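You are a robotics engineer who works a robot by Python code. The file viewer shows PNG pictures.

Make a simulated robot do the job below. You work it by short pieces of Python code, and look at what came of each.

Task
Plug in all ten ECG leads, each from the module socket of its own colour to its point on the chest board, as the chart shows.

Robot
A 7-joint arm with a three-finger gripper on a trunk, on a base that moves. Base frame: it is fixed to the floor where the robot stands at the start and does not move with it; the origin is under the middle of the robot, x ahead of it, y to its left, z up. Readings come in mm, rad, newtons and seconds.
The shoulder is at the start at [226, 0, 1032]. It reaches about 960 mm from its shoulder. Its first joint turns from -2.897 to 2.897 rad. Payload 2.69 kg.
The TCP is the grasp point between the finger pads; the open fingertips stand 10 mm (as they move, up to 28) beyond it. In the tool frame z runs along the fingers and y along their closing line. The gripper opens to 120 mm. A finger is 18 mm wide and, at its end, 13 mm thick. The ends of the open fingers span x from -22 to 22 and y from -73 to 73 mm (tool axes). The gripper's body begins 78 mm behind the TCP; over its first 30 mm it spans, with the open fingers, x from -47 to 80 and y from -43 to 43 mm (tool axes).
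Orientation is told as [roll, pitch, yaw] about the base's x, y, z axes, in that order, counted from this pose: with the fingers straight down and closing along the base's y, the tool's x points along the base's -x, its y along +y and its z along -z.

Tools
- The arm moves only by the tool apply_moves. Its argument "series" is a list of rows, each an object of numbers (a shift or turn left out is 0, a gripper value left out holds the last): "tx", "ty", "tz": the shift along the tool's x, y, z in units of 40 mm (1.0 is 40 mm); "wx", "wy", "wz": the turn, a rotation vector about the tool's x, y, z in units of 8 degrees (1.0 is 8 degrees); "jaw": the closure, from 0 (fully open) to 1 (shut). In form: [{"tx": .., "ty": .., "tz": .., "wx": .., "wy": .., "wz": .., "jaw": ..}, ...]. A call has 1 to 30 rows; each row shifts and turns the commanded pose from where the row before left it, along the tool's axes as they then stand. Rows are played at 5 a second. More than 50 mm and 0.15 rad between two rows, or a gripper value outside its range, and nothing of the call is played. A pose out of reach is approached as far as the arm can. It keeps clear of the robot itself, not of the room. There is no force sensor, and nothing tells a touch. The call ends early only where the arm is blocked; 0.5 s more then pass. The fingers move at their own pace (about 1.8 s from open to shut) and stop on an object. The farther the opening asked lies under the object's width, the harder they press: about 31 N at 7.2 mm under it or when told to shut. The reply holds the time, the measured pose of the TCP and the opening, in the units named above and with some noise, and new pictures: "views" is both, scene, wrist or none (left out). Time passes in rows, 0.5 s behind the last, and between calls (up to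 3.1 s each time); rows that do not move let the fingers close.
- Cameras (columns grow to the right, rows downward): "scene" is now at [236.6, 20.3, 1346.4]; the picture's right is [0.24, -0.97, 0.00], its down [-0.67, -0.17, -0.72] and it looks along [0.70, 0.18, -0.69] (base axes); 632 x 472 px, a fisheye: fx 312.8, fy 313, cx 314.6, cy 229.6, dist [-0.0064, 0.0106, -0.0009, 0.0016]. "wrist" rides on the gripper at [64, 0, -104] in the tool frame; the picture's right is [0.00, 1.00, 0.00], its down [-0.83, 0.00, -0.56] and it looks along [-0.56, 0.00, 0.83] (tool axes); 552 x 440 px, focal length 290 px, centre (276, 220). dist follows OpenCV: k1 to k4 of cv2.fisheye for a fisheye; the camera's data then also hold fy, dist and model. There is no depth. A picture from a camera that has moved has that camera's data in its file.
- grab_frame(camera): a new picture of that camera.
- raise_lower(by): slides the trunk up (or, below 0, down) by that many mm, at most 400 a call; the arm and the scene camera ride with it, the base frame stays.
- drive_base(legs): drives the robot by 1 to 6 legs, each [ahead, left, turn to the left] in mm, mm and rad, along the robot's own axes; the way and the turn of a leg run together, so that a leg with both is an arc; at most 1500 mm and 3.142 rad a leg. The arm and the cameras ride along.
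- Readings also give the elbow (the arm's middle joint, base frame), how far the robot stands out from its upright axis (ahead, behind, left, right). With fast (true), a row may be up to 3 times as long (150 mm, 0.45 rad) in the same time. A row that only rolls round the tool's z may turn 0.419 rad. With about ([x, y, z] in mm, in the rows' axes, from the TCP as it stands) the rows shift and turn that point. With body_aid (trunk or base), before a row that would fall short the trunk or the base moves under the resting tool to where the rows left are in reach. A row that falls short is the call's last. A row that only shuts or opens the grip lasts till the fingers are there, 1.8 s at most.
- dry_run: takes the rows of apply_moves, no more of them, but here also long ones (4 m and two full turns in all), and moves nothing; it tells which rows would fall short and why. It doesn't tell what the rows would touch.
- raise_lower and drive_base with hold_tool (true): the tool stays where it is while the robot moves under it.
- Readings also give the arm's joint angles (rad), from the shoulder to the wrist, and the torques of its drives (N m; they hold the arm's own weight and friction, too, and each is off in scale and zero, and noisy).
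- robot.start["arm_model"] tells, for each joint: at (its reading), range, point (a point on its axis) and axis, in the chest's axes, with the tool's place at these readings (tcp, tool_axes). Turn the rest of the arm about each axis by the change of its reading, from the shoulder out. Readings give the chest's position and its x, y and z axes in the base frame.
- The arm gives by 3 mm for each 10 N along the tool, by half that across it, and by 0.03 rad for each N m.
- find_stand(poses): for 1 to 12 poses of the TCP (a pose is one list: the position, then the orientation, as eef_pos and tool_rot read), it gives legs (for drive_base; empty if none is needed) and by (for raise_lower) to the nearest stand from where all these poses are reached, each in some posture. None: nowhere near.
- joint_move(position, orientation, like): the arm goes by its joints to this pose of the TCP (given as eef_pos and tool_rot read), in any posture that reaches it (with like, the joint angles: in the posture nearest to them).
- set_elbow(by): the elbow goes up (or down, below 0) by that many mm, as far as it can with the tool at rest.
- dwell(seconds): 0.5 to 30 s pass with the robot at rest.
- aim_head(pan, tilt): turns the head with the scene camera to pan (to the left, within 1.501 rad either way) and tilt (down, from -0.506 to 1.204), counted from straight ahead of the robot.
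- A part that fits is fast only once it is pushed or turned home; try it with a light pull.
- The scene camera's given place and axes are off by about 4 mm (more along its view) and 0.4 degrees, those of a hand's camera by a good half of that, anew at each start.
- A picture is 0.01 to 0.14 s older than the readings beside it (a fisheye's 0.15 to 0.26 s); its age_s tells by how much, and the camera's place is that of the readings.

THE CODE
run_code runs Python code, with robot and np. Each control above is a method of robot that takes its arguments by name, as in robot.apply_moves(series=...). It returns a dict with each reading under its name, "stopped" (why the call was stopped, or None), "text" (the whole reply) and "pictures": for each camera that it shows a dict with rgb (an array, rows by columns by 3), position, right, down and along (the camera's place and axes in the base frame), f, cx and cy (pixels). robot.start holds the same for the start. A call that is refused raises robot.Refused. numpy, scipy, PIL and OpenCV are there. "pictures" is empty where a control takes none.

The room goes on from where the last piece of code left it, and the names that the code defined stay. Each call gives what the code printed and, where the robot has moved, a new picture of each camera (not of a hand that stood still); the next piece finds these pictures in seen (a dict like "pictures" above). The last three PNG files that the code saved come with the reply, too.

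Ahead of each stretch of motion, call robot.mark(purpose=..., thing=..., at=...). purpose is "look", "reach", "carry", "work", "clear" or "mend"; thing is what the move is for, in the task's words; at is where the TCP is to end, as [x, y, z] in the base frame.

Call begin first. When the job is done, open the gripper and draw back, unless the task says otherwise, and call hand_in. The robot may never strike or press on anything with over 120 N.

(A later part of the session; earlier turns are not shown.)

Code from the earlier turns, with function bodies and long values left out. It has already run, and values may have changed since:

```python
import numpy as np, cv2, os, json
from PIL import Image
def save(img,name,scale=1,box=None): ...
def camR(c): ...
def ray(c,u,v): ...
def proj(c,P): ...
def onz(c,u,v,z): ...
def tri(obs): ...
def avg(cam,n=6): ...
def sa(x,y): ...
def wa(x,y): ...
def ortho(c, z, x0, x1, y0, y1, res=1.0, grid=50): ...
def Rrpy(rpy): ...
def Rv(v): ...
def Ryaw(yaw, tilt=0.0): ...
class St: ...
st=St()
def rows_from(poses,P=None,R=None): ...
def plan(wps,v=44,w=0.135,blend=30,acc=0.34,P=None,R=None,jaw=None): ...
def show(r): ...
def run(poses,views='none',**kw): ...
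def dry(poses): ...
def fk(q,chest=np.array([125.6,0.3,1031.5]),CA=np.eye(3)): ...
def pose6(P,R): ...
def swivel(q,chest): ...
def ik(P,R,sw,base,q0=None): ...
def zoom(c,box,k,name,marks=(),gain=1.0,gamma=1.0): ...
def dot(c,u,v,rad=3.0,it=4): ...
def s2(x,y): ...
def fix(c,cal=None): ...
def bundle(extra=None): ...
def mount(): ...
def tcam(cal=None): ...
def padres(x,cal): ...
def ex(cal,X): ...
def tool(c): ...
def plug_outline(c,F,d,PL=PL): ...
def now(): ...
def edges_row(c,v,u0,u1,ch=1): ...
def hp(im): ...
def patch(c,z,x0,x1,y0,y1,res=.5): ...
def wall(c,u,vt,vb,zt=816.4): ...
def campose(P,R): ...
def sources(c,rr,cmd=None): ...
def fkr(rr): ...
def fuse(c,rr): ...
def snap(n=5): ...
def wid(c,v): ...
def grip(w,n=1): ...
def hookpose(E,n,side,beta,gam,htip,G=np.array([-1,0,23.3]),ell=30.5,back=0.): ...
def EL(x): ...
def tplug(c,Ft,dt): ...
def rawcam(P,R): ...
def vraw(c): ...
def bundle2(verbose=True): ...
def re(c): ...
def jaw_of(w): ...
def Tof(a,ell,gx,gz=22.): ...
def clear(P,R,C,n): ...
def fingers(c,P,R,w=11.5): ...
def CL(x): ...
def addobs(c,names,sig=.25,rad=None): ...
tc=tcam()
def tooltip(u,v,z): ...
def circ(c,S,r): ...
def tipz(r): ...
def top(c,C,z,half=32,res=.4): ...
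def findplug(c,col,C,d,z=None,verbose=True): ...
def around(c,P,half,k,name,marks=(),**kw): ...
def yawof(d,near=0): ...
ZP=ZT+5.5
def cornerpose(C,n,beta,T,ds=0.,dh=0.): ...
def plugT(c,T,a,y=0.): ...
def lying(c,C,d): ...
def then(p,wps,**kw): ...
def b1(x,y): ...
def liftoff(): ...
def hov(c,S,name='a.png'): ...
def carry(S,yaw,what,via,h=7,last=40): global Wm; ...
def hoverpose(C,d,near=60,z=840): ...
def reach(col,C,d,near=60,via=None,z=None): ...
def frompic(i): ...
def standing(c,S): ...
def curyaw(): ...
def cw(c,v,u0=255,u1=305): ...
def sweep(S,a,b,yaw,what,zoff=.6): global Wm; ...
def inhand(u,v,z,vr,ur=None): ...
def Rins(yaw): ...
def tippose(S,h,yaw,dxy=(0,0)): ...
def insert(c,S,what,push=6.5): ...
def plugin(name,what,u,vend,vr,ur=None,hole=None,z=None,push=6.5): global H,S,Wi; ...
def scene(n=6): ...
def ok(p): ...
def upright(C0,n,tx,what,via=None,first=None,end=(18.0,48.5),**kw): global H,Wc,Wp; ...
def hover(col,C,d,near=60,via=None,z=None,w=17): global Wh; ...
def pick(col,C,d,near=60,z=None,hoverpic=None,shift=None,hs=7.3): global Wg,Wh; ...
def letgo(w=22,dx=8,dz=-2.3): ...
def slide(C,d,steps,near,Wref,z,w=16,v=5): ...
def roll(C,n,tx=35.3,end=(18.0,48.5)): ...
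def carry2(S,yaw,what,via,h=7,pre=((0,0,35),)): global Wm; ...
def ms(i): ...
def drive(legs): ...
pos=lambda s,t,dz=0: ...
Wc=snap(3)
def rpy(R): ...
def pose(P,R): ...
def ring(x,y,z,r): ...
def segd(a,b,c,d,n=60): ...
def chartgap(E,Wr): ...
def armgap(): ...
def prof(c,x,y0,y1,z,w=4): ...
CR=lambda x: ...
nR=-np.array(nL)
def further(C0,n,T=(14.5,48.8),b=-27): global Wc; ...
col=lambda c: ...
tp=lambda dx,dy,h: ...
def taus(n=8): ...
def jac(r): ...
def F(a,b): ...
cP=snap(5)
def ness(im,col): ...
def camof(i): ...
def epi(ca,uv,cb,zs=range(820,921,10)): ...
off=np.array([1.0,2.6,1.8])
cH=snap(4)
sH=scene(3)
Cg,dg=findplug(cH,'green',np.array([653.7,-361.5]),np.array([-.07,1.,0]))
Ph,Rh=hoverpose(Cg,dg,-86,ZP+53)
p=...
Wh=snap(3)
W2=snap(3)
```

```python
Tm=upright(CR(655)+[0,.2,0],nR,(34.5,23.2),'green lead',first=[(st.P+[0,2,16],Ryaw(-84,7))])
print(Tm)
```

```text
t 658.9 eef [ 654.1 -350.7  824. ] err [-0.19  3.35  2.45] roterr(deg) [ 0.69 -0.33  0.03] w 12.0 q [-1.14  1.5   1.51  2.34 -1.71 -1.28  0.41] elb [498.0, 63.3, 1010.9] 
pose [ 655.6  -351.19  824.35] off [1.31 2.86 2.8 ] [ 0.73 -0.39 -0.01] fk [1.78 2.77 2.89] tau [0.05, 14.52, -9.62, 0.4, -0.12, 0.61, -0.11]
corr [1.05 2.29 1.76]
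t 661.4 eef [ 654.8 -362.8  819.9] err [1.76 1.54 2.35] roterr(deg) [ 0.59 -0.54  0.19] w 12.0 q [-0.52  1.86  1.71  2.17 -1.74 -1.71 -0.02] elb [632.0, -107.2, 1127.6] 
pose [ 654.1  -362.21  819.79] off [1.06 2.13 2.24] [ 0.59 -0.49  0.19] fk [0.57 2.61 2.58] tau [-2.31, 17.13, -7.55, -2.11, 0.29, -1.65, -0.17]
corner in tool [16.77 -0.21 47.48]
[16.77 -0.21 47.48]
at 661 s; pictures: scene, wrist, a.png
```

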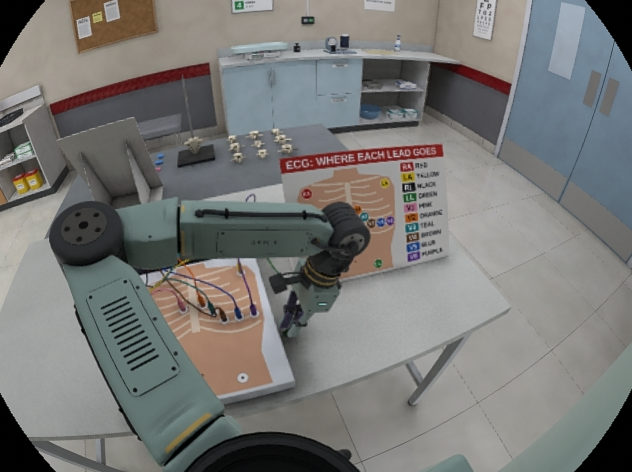

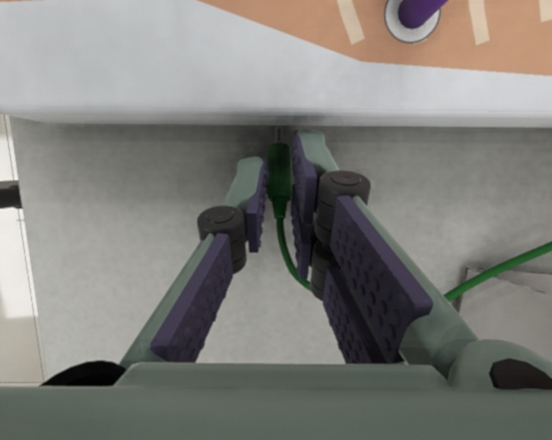

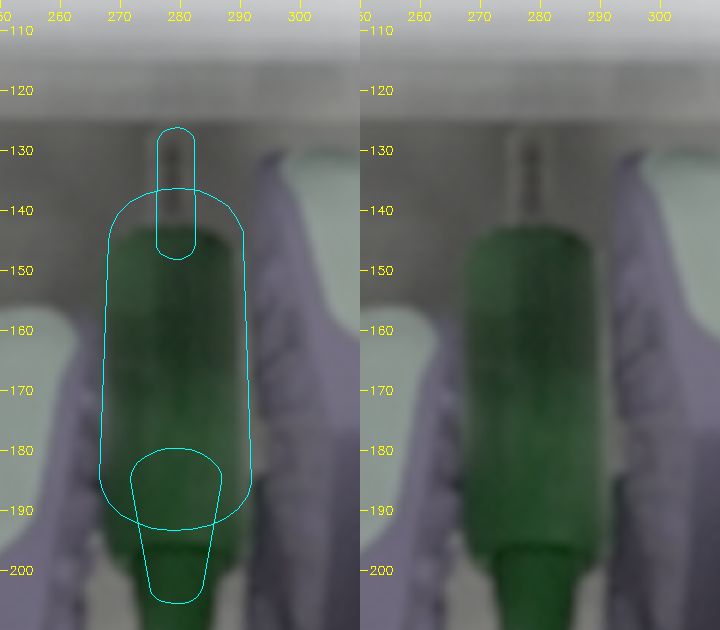

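```python
best=None
for z in (47,48,49):
    T=tooltip(278.7,126.6+3.1,z)
    out=[]
    for a in np.arange(20,70,.2):
        d=np.array([np.sin(np.radians(a)),0,np.cos(np.radians(a))]); n=np.array([d[2],0,-d[0]])
        out.append((abs(proj(tc,T-38.6*d+4.0*n)[1]-196),a,proj(tc,T-12.4*d+5.5*n)[1]))
    print(z,T,min(out))
Image.fromarray(np.concatenate([zoom(Wc,(250,105,310,230),6,None,gamma=0.5,marks=plugT(Wc,[16,48],a_)) for a_ in (36,44,52)]+[zoom(Wc,(250,105,310,230),6,None,gamma=0.5)],1)).save('a.png')
```

```text
47 [16.22 -0.3  47.  ] (np.float64(0.012717886900418307), np.float64(36.59999999999994), np.float64(144.31086273992423))
48 [15.92 -0.3  48.  ] (np.float64(0.06638092969794229), np.float64(37.19999999999994), np.float64(144.4651507635631))
49 [15.62 -0.3  49.  ] (np.float64(0.01553265261964043), np.float64(37.999999999999936), np.float64(144.69984055719178))
at 661 s; pictures: a.png
```

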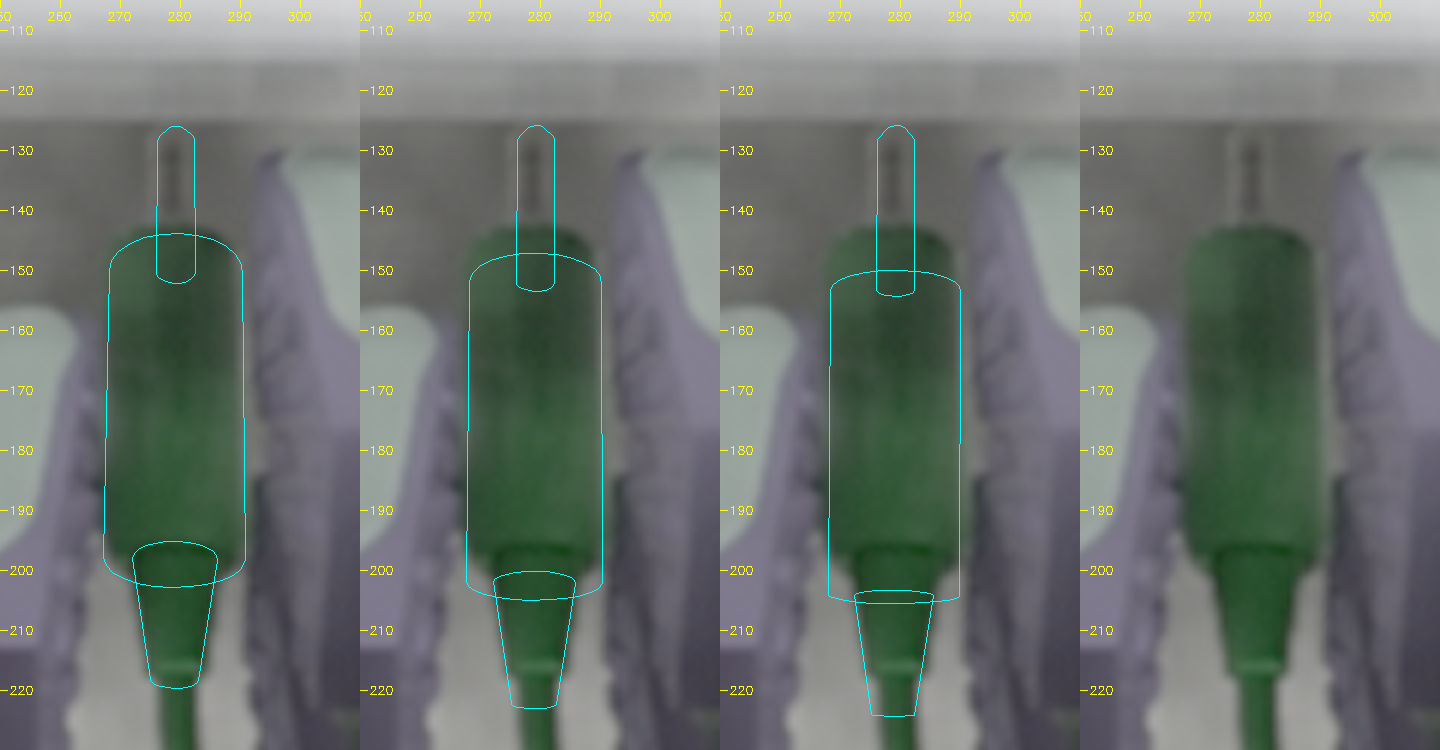

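```python
piv=np.array([-2.7,0,22.1]); off=np.array([.7,2.6,2.4])
pw0=Wc['P']+Wc['R']@piv; print(pw0)
pw1=np.array([654.3,-365.,787.6]); yw=np.degrees(np.arctan2(nR[1],nR[0]))
wps=[]
for f in (.25,.5,.75,1.):
    R_=Ryaw(yw,-23*(1-f)); pw=pw0+(pw1-pw0)*[f,min(1,f*1.3),f]; wps.append((pw-R_@piv-off,R_))
p=plan(wps,v=6,w=.1,blend=0)
print(len(p),ok(p),wps[-1][0])
robot.mark(purpose='mend',thing='green lead',at=[654.,-363.,809.])
r=run(p); cH=snap(4)
Image.fromarray(np.concatenate([zoom(cH,(245,75,315,225),6,None,gamma=0.6,marks=lying(cH,np.r_[(pw1+[0,6.4,0])[:2],ZP],np.array([.03,1.,0]))),zoom(cH,(245,75,315,225),6,None,gamma=0.6)],1)).save('a.png')
```

```text
[ 654.42 -355.84  798.46]
6 True [ 653.67 -364.9   807.3 ]
t 663.0 eef [ 654.6 -361.6  810.1] err [0.93 3.3  2.8 ] roterr(deg) [ 0.73 -0.76 -0.05] w 12.0 q [-0.82  1.73  1.6   2.3  -1.66 -1.45  0.13] elb [581.0, -12.3, 1087.8] 
pose [ 654.57 -361.21  810.7 ] off [0.91 3.69 3.4 ] [ 0.72 -0.71 -0.07] fk [1.13 4.51 3.77] tau [-1.07, 13.81, -8.88, -1.27, 0.14, 0.1, -0.09]
at 663 s; pictures: scene, wrist, a.png
```

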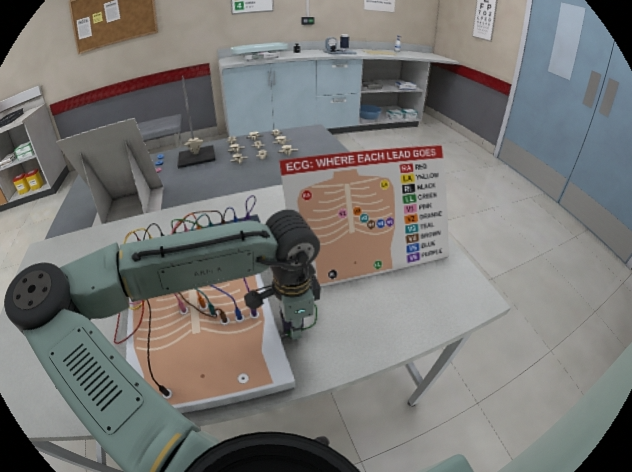

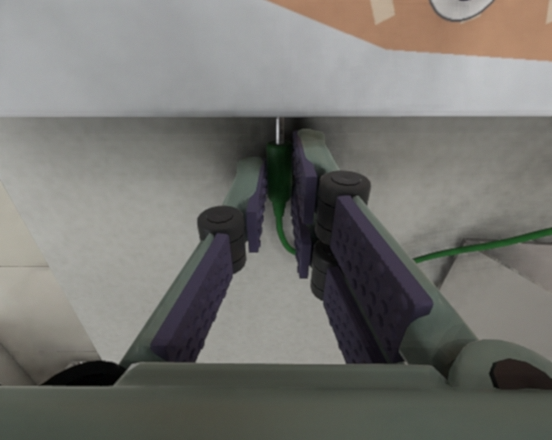

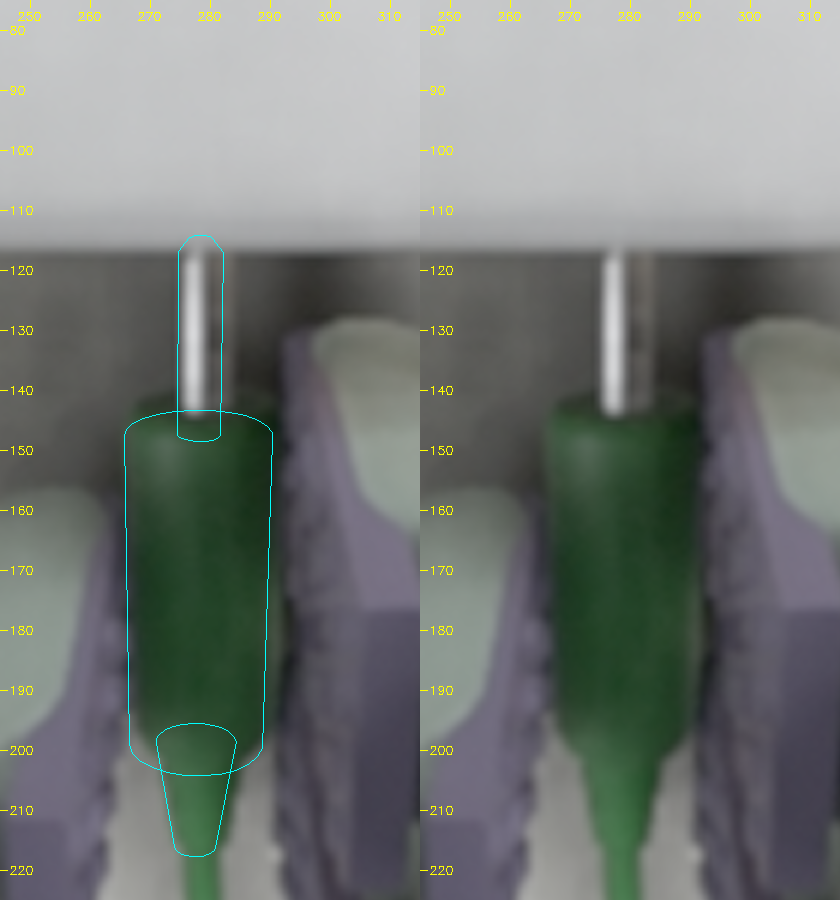

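```python
P1=st.P+[-.2,-5.3,-1.9]
r=run([(st.P,st.R,jaw_of(17)),((st.P+P1)/2,st.R,jaw_of(17)),(P1,st.R,jaw_of(17))]); cH=snap(4)
Cg,dg=findplug(cH,'green',np.array([654.3,-357.3]),np.array([.03,1.,0])); Cg=Cg+.8*dg
print((Cg-cH['P'])@cH['R'],dg@cH['R'])
Image.fromarray(np.concatenate([zoom(cH,(245,75,315,225),6,None,gamma=0.6,marks=lying(cH,Cg,dg)),zoom(cH,(245,75,315,225),6,None,gamma=0.6)],1)).save('a.png')
```

```text
t 664.3 eef [ 655.  -367.1  808.3] err [1.53 3.1  2.9 ] roterr(deg) [ 0.61 -0.65 -0.16] w 16.9 q [-0.81  1.72  1.61  2.29 -1.65 -1.45  0.12] elb [586.3, -15.4, 1086.4] 
pose [ 655.31 -366.89  807.88] off [1.84 3.32 2.48] [ 0.59 -0.61 -0.07] fk [2.09 3.82 2.5 ] tau [-0.01, 14.27, -9.46, -1.09, 0.12, -0.04, -0.15]
green centre [ 654.46 -357.99] dir 97.9 rms 0.11
[ 9.44 -1.43 21.06] [ 0.99 -0.16  0.01]
at 664 s; pictures: scene, wrist, a.png
```

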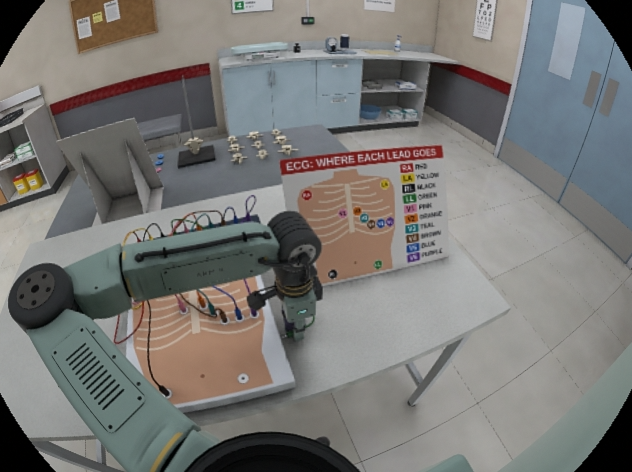

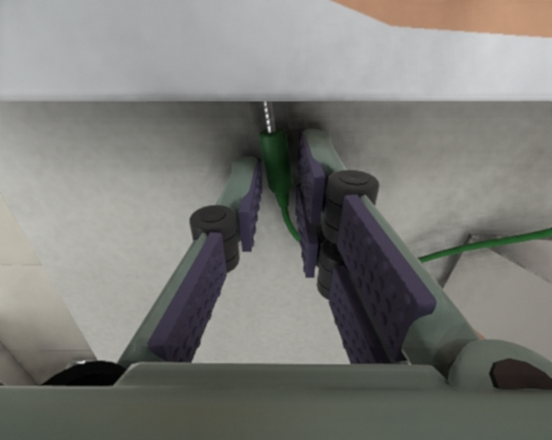

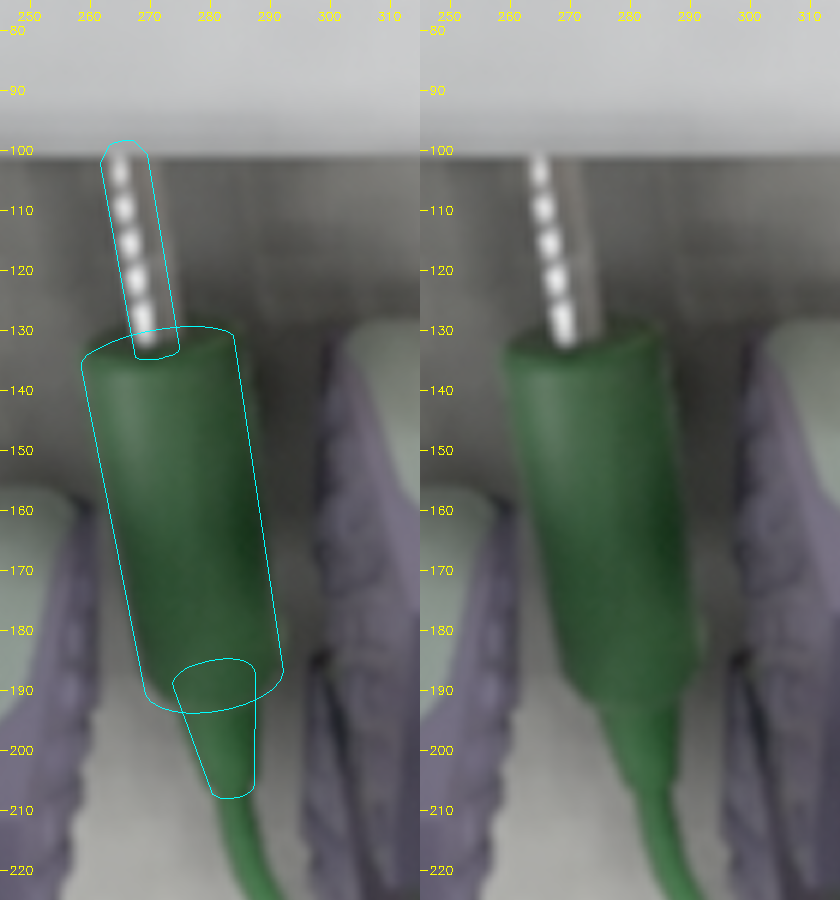

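```python
r=run([(st.P,st.R,jaw_of(8.3))]); Wg=snap(4)
ctw=Wg['P']+Wg['R']@np.array([9.5,-.3,21.3])
Image.fromarray(np.concatenate([zoom(Wg,(245,75,315,225),6,None,gamma=0.6,marks=lying(Wg,ctw,Wg['R'][:,0])),zoom(Wg,(245,75,315,225),6,None,gamma=0.6),zoom(camof(177),(245,75,315,225),6,None,gamma=0.6)],1)).save('a.png')
```

```text
t 665.0 eef [ 655.  -367.1  808.2] err [1.53 3.1  2.8 ] roterr(deg) [ 0.61 -0.65 -0.16] w 12.5 q [-0.81  1.72  1.61  2.29 -1.65 -1.45  0.12] elb [587.1, -16.7, 1083.8] 
pose [ 655.37 -366.87  807.85] off [1.9  3.33 2.45] [ 0.59 -0.63 -0.07] fk [2.22 3.84 2.51] tau [-0.26, 14.87, -9.45, -0.7, 0.1, 0.06, -0.08]
at 665 s; pictures: scene, wrist, a.png
```

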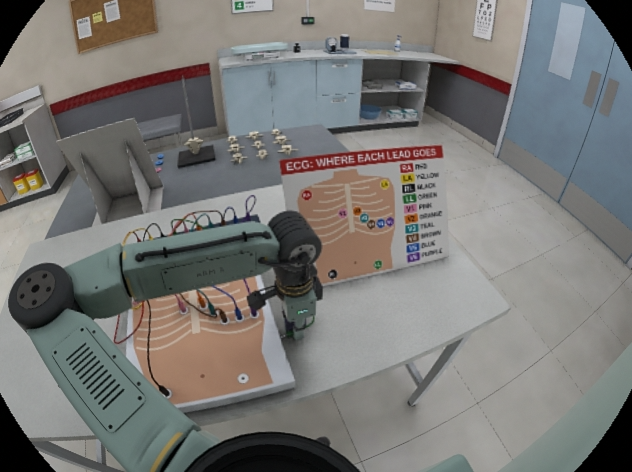

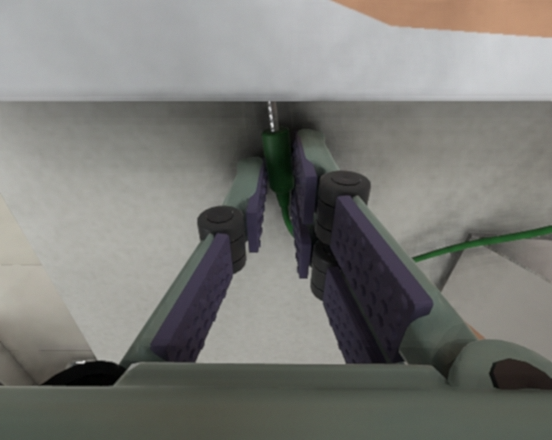

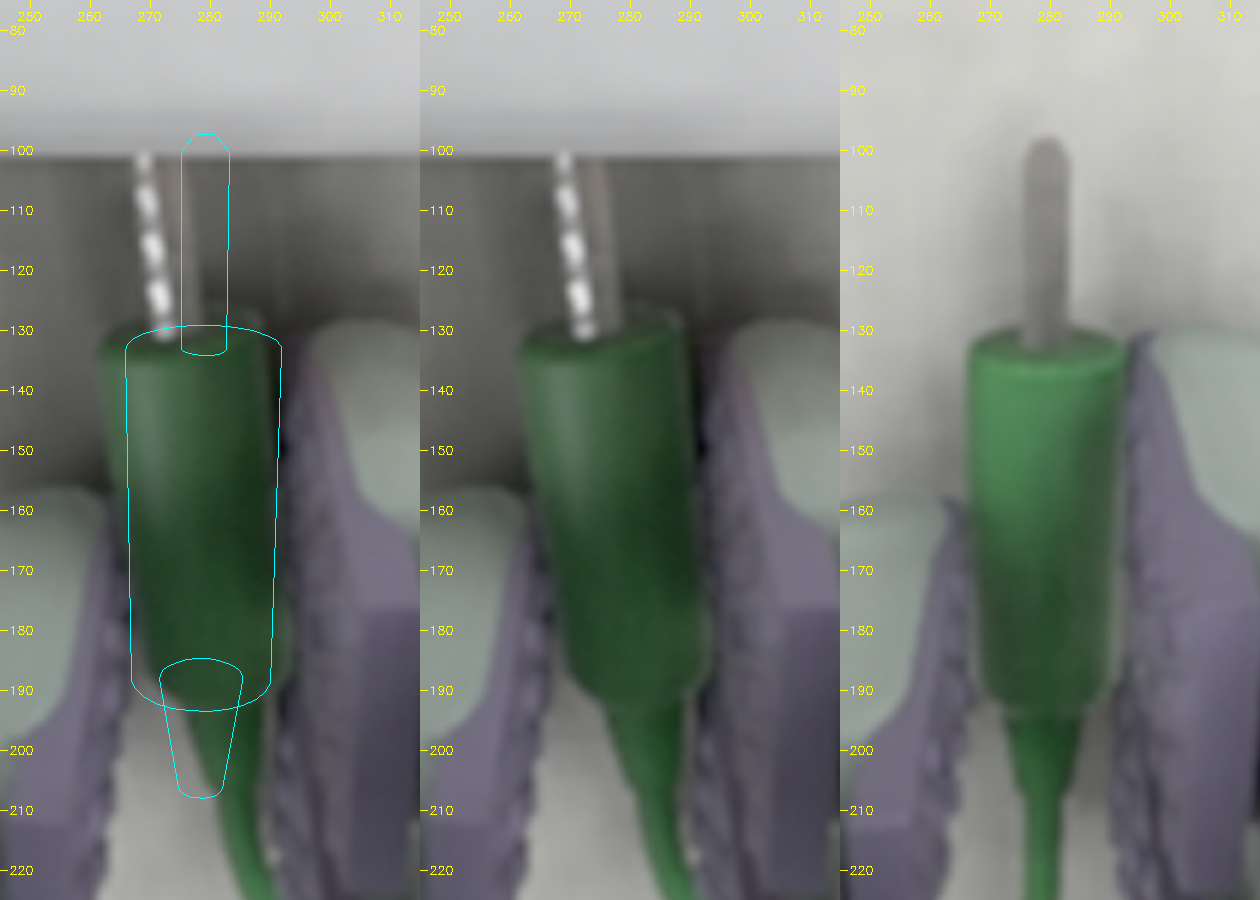

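```python
Tm=upright(CR(655)+[0,.2,0],nR,(35.3,22.0),'green lead',first=[(st.P+[0,0,16],Ryaw(-91.7,8))])
print(Tm)
```

```text
t 666.7 eef [ 656.  -352.4  823.6] err [1.72 2.13 2.34] roterr(deg) [ 0.58 -0.48 -0.  ] w 12.5 q [-1.16  1.48  1.53  2.35 -1.7  -1.27  0.42] elb [491.0, 64.7, 1008.5] 
pose [ 654.51 -352.52  824.35] off [0.23 2.02 3.09] [ 0.56 -0.53  0.06] fk [0.06 2.02 3.3 ] tau [-1.59, 13.87, -9.54, -0.06, -0.02, 0.22, -0.08]
corr [0.18 1.61 1.99]
t 669.1 eef [ 656.2 -360.5  821. ] err [2.29 3.17 3.68] roterr(deg) [ 0.54 -0.49  0.15] w 12.1 q [-0.52  1.84  1.72  2.17 -1.72 -1.71 -0.02] elb [632.4, -106.5, 1134.0] 
pose [ 655.26 -360.88  822.13] off [1.35 2.79 4.81] [ 0.66 -0.48  0.2 ] fk [0.72 2.84 5.09] tau [-1.08, 17.26, -8.92, -1.88, 0.13, -1.22, -0.14]
corner in tool [14.53 -1.34 49.08]
[14.53 -1.34 49.08]
at 669 s; pictures: scene, wrist, a.png
```

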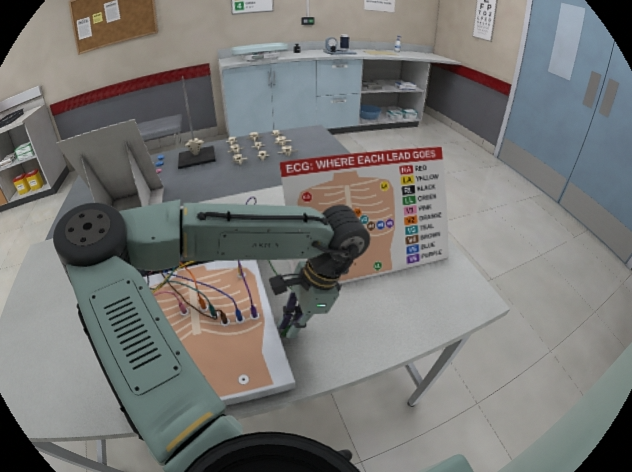

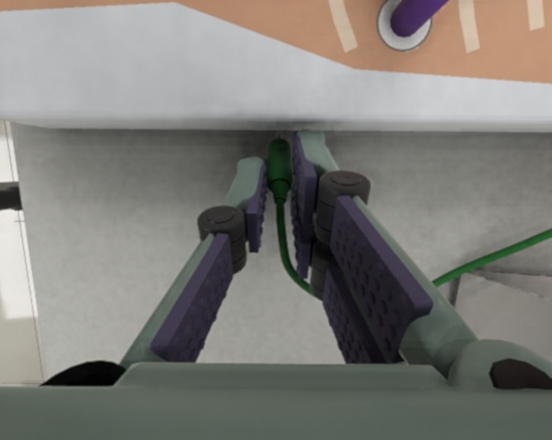

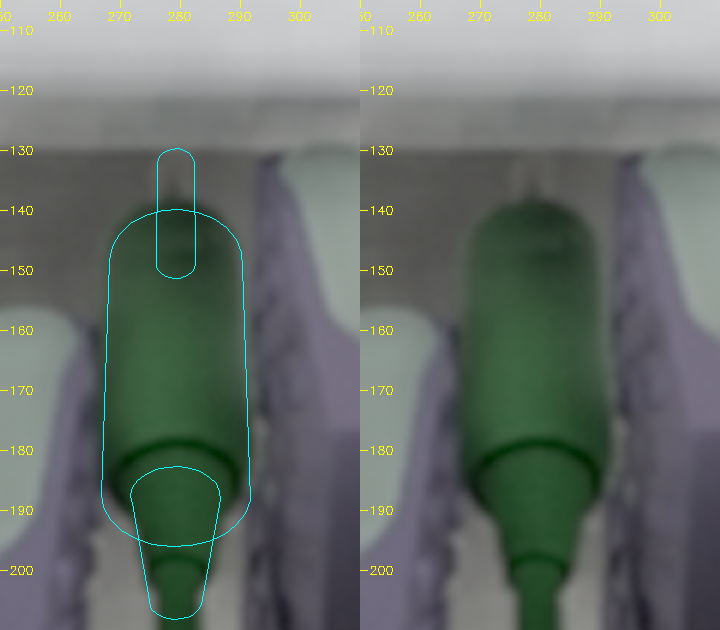

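```python
H=inhand(278.8,130.4+3.1,48.2,178.6,279.3); print(H)
Wm=carry2(np.array([569.4,-236.6,816.5]),-112,'green lead',[([645,-362,880],Ryaw(-95,-10)),([602,-282,910],Ryaw(-105,10))],h=4.5,pre=((0,0,22),))
rh=st.last
```

```text
{'T': array([13.9 , -0.23, 48.2 ]), 'a': np.float64(16.5), 'fy': np.float64(-0.006204028730786477)}
t 672.4 eef [ 569.8 -232.   875.5] err [0.34 4.24 2.74] roterr(deg) [ 0.7  -0.26 -0.09] w 12.1 q [-1.46  1.42  1.29  2.49 -1.92 -1.69  0.88] elb [388.3, 104.3, 992.7] 
pose [ 569.01 -233.36  875.17] off [-0.45  2.88  2.41] [ 0.74 -0.34 -0.05] fk [-0.76  2.37  2.55] tau [-0.72, 13.04, -7.78, -0.64, -0.3, 0.39, -0.06]
socket px [281.36 129.77]
at 672 s; pictures: scene, wrist, a.png
```

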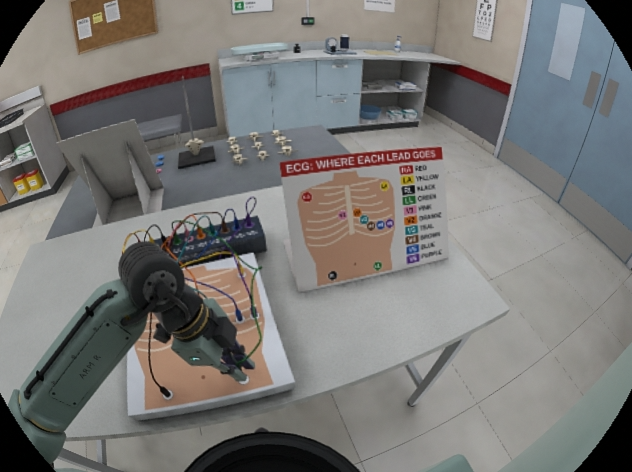

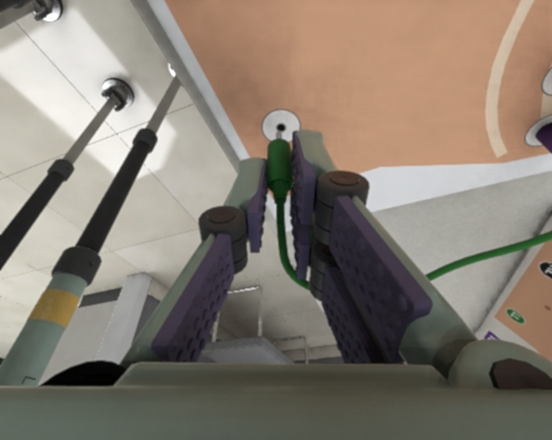

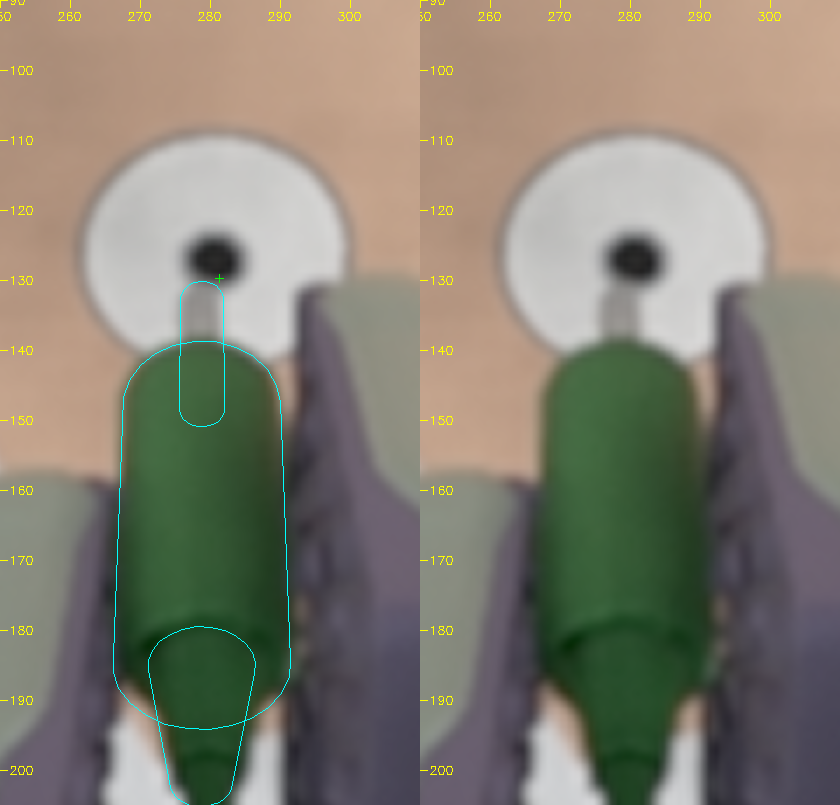

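```python
H=inhand(278.6,130.3+3.1,48.2,178.6,279.5)
hole=dot(Wm,*dot(Wm,280.7,127,7),6); print(hole); hole=(hole[0],min(hole[1],127.3)); S=onz(Wm,*hole,816.5); tip=Wm['P']+Wm['R']@H['T']; e=tip-S
print(H,hole,S,'tip err',e)
Pz=st.P-[e[0]*.9,e[1]*.9,0]
P1=Pz.copy(); P1[2]=st.P[2]-e[2]+3.5
P2=Pz.copy(); P2[2]=857.5
robot.mark(purpose='work',thing='green lead',at=[float(S[0]),float(S[1]),854.5])
r=run(plan([(P1,None),(P2,None)],v=5,blend=0,acc=.6))
f1=F(r,rh); print(f1, r['eef_pos'])
if r['eef_pos'][2]<865.0:
    P3=Pz.copy(); P3[2]=843.8
    r=run(plan([(P3,None)],v=5,blend=0,acc=.6)); print(F(r,rh))
cP2=snap(5); rP=r
Image.fromarray(np.concatenate([zoom(cP,(245,110,315,195),7,None,gamma=0.7),zoom(cP2,(245,110,315,195),7,None,gamma=0.7)],1)).save('a.png')
```

```text
(np.float64(280.55025305114447), np.float64(127.3600691029552))
{'T': array([13.96, -0.34, 48.2 ]), 'a': np.float64(16.6), 'fy': np.float64(-0.011114490948804895)} (np.float64(280.55025305114447), 127.3) [ 569.54 -235.03  816.5 ] tip err [-0.37  2.04  8.49]
t 673.5 eef [ 570.3 -234.2  862. ] err [0.5  3.88 4.5 ] roterr(deg) [ 0.76 -0.4  -0.06] w 12.1 q [-1.47  1.41  1.33  2.5  -1.88 -1.67  0.89] elb [384.2, 104.3, 991.5] 
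[-1.76 -1.35 -1.87] [570.3, -234.2, 862.0]
t 674.4 eef [ 571.  -233.4  855.5] err [ 1.2   4.68 11.7 ] roterr(deg) [ 0.69 -0.73  0.15] w 12.1 q [-1.47  1.4   1.36  2.5  -1.85 -1.66  0.89] elb [385.4, 101.6, 985.4] 
[  3.92  -7.65 -27.51]
pose [ 570.07 -233.81  855.17] off [ 0.28  4.27 11.37] [ 0.78 -0.63  0.05] fk [ 0.07  4.9  11.29] tau [1.17, 10.42, -1.36, 0.2, 0.97, 0.19, -0.06]
at 674 s; pictures: scene, wrist, a.png
```

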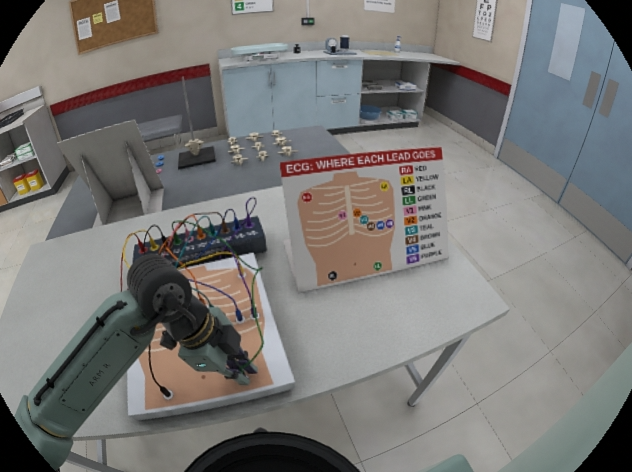

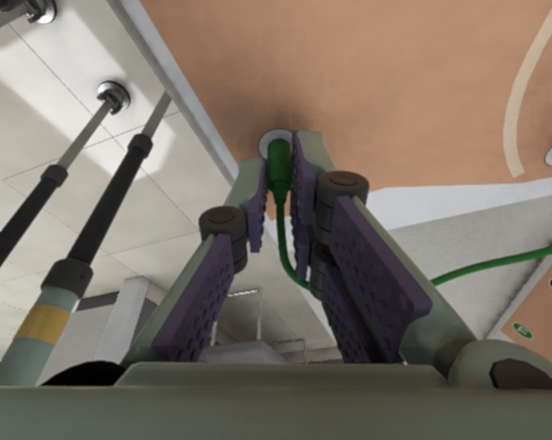

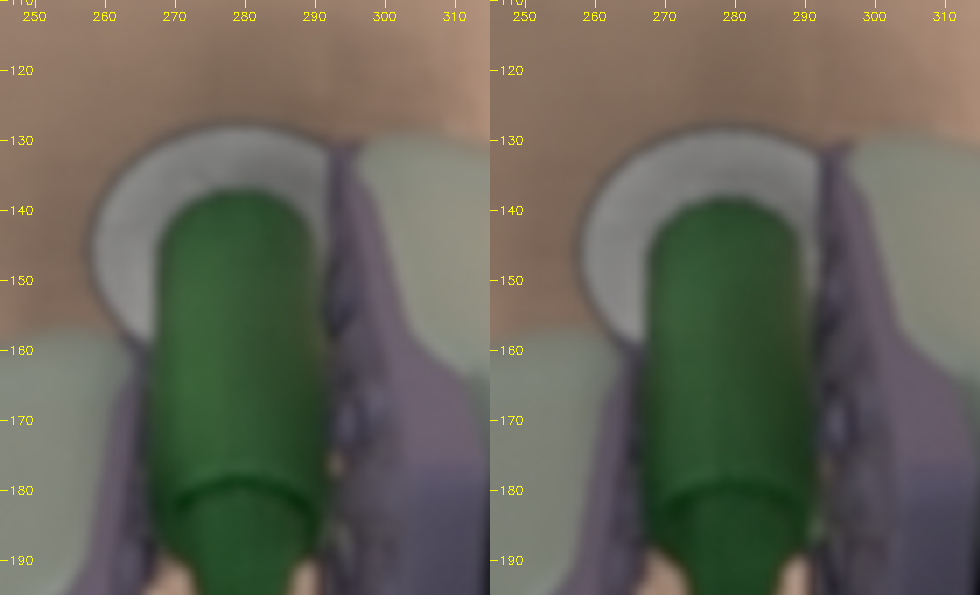

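```python
P4=st.P+[-.4,1.1,0]; P4[2]=854.3
r=run(plan([(P4,None)],v=4,blend=0,acc=.6)); print(F(r,rh))
cQ2=snap(5)
Image.fromarray(np.concatenate([zoom(cP2,(245,110,315,195),7,None,gamma=0.7),zoom(cQ2,(245,110,315,195),7,None,gamma=0.7)],1)).save('a.png')
zoom(cQ2,(260,160,480,340),4,'b.png',gamma=0.5);
```

```text
t 675.4 eef [ 571.2 -233.5  855.6] err [1.8  3.48 1.3 ] roterr(deg) [ 0.76 -0.4   0.  ] w 12.1 q [-1.47  1.4   1.35  2.5  -1.86 -1.67  0.89] elb [385.1, 102.3, 983.2] 
[ 0.23 -4.58  9.12]
pose [ 569.62 -234.31  855.28] off [0.22 2.67 0.98] [ 0.87 -0.34 -0.01] fk [-0.18  3.01  0.88] tau [0.42, 12.51, -10.01, -0.3, -0.76, 0.79, -0.11]
at 675 s; pictures: scene, wrist, a.png, b.png
```

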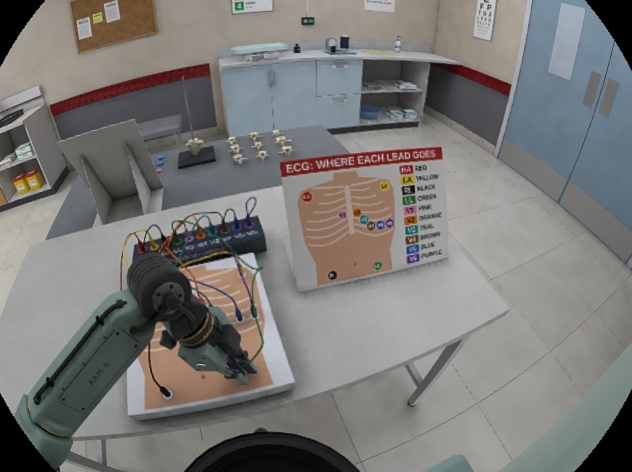

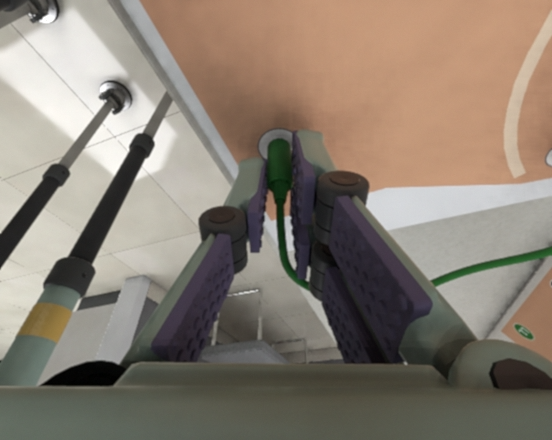

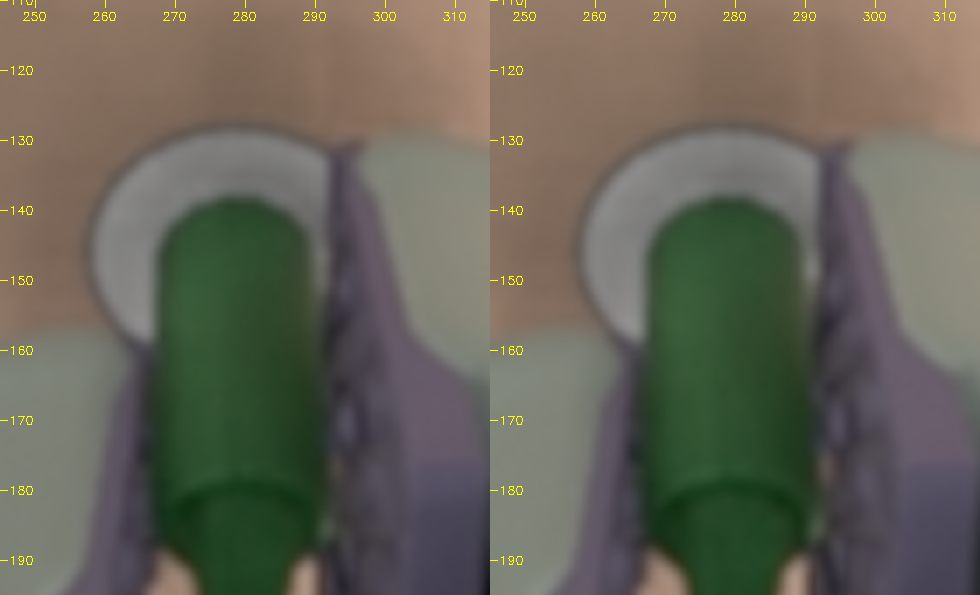

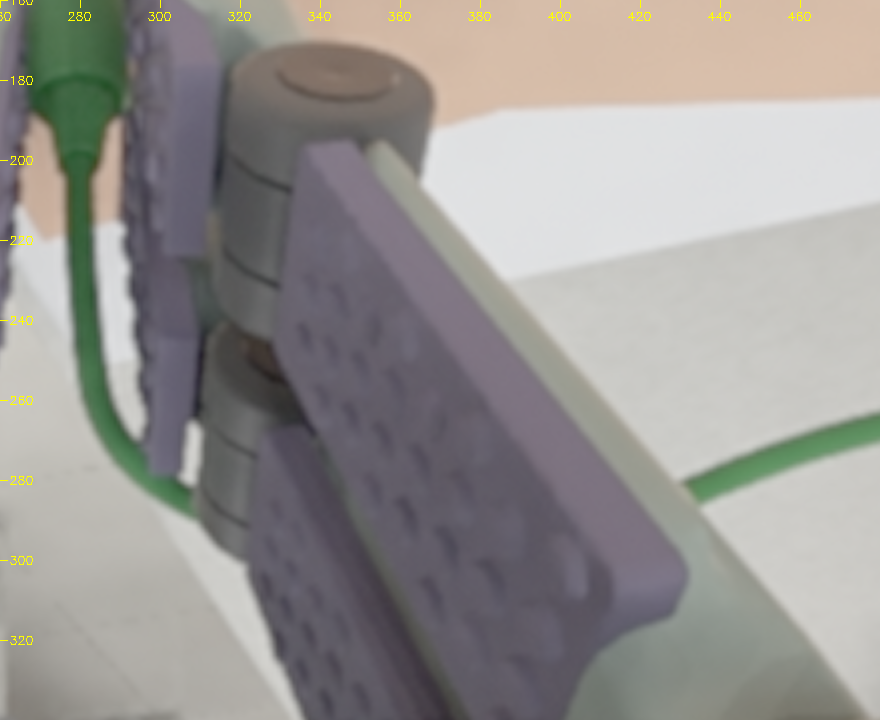

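```python
Pn=st.P+[0,0.3,-2.0]; nf=st.R[:,0].copy(); nf[2]=0; nf/=np.linalg.norm(nf)
p0=[(Pn,st.R,1.0),(Pn,st.R,jaw_of(23))]
robot.mark(purpose='clear',thing='green lead',at=[float(v) for v in Pn+nf*46+[0,0,14]])
r=run(p0)
if r['grip_width']<19: r=run([p0[1]])
r=run(plan([(Pn+nf*20+[0,0,4],None),(Pn+nf*46+[0,0,14],None)],v=14,blend=6))
cR2=snap(4); sR=scene(3)
Image.fromarray(np.clip(cR2['rgb'],0,255).astype(np.uint8)).resize((1104,880),Image.LANCZOS).save('a.png')
zoom(sR,(170,290,310,410),7,'b.png');
```

```text
t 676.1 eef [ 571.2 -233.6  855.8] err [1.8  3.08 3.5 ] roterr(deg) [ 0.77 -0.52  0.03] w 21.7 q [-1.48  1.4   1.35  2.51 -1.85 -1.67  0.89] elb [384.7, 103.3, 982.7] 
t 677.8 eef [ 586.6 -191.   870. ] err [-0.11  3.06  3.7 ] roterr(deg) [ 0.75 -0.58  0.11] w 21.7 q [-1.54  1.41  1.31  2.41 -1.89 -1.72  1.03] elb [361.0, 109.3, 986.2] 
pose [ 586.35 -191.64  869.56] off [-0.36  2.42  3.26] [ 0.76 -0.61  0.11] fk [-0.13  3.15  2.83] tau [-0.63, 14.38, -8.62, -0.83, -0.38, 0.22, -0.06]
at 678 s; pictures: scene, wrist, a.png, b.png
```

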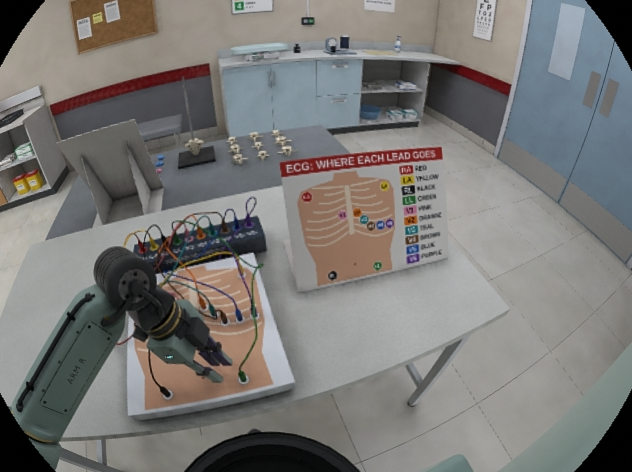

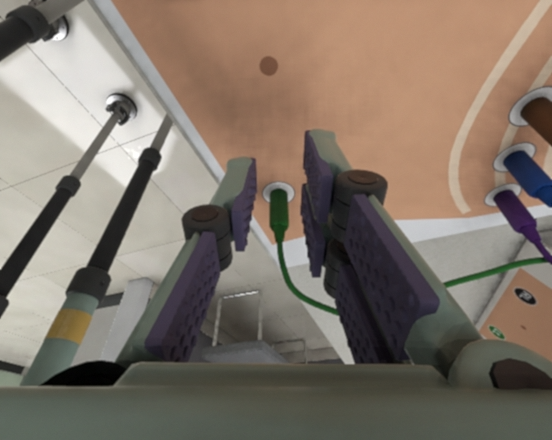

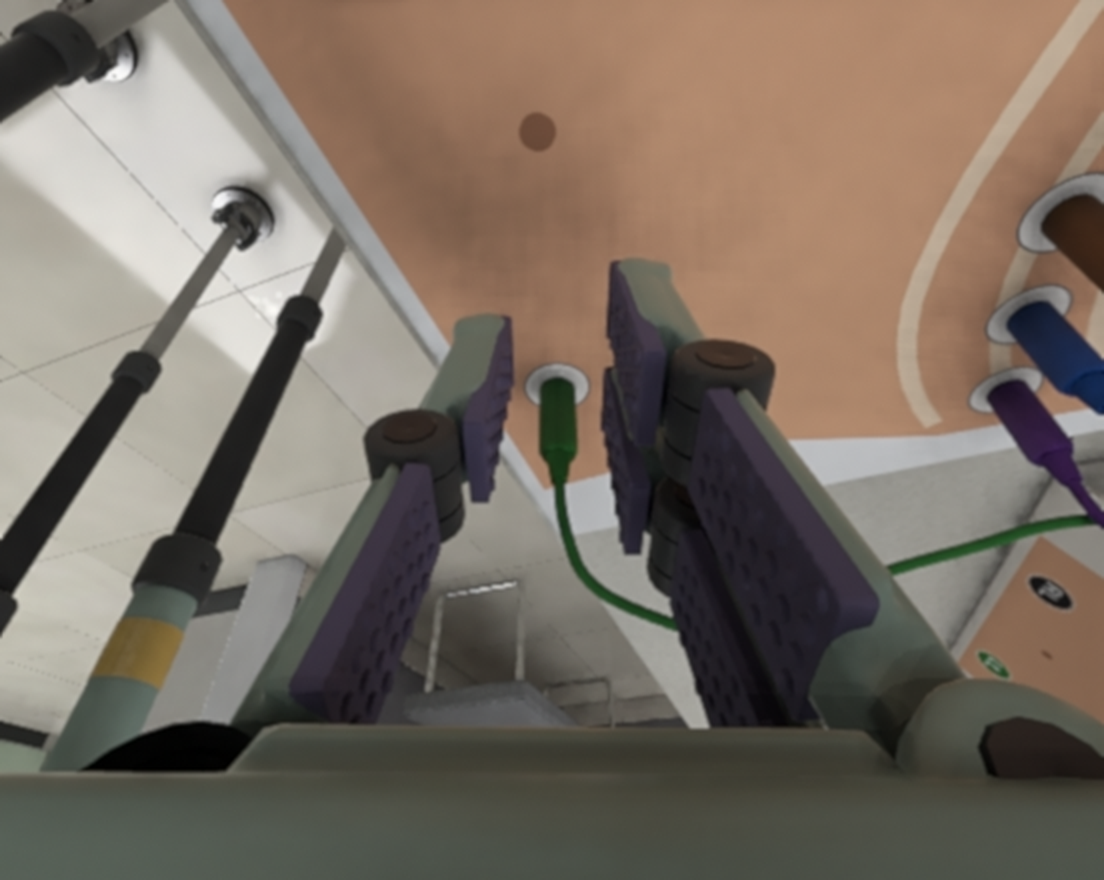

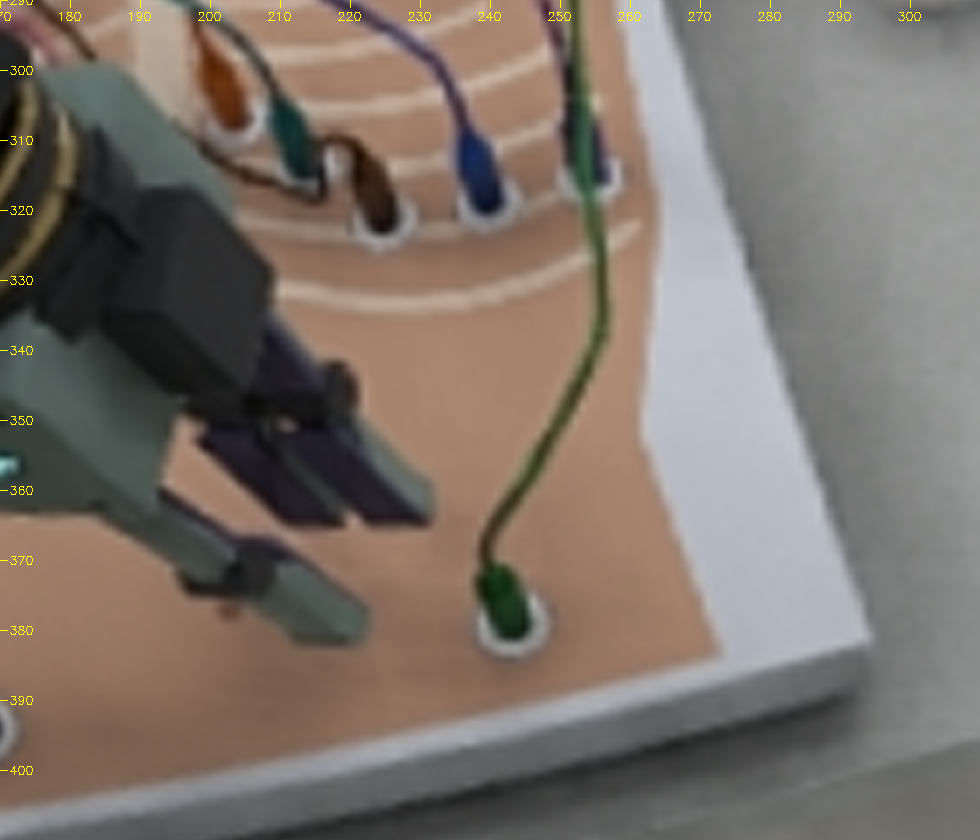

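```python
p=plan([(st.P+[0,6,95],Ryaw(-112,12),jaw_of(24)),([610,-180,1005],Ryaw(-85,5),.6),([645,-165,1035],Ryaw(-10,0),0.)],blend=20)
print(len(p),ok(p))
robot.mark(purpose='clear',thing='green lead',at=[645.,-165.,1035.])
r=run(p)
cE=snap(8); sE=scene(10)
Image.fromarray(np.clip(cE['rgb'],0,255).astype(np.uint8)).resize((1380,1100),Image.LANCZOS).save('a.png')
zoom(sE,(105,185,315,425),4.6,'b.png');
```

```text
18 True
t 682.4 eef [ 642.9 -164.9 1040.2] err [-2.1  0.1  5.2] roterr(deg) [ 0.7  -0.65 -0.02] w 120.0 q [-1.45  1.97  1.06  2.11 -2.17 -1.76 -0.65] elb [382.3, 71.8, 1186.7] 
pose [ 643.17 -163.77 1039.36] off [-1.83  1.23  4.36] [ 0.59 -0.58 -0.08] fk [-2.09  1.72  4.21] tau [0.06, 13.64, -8.6, -4.03, 0.05, -0.03, -0.11]
at 682 s; pictures: scene, wrist, a.png, b.png
```

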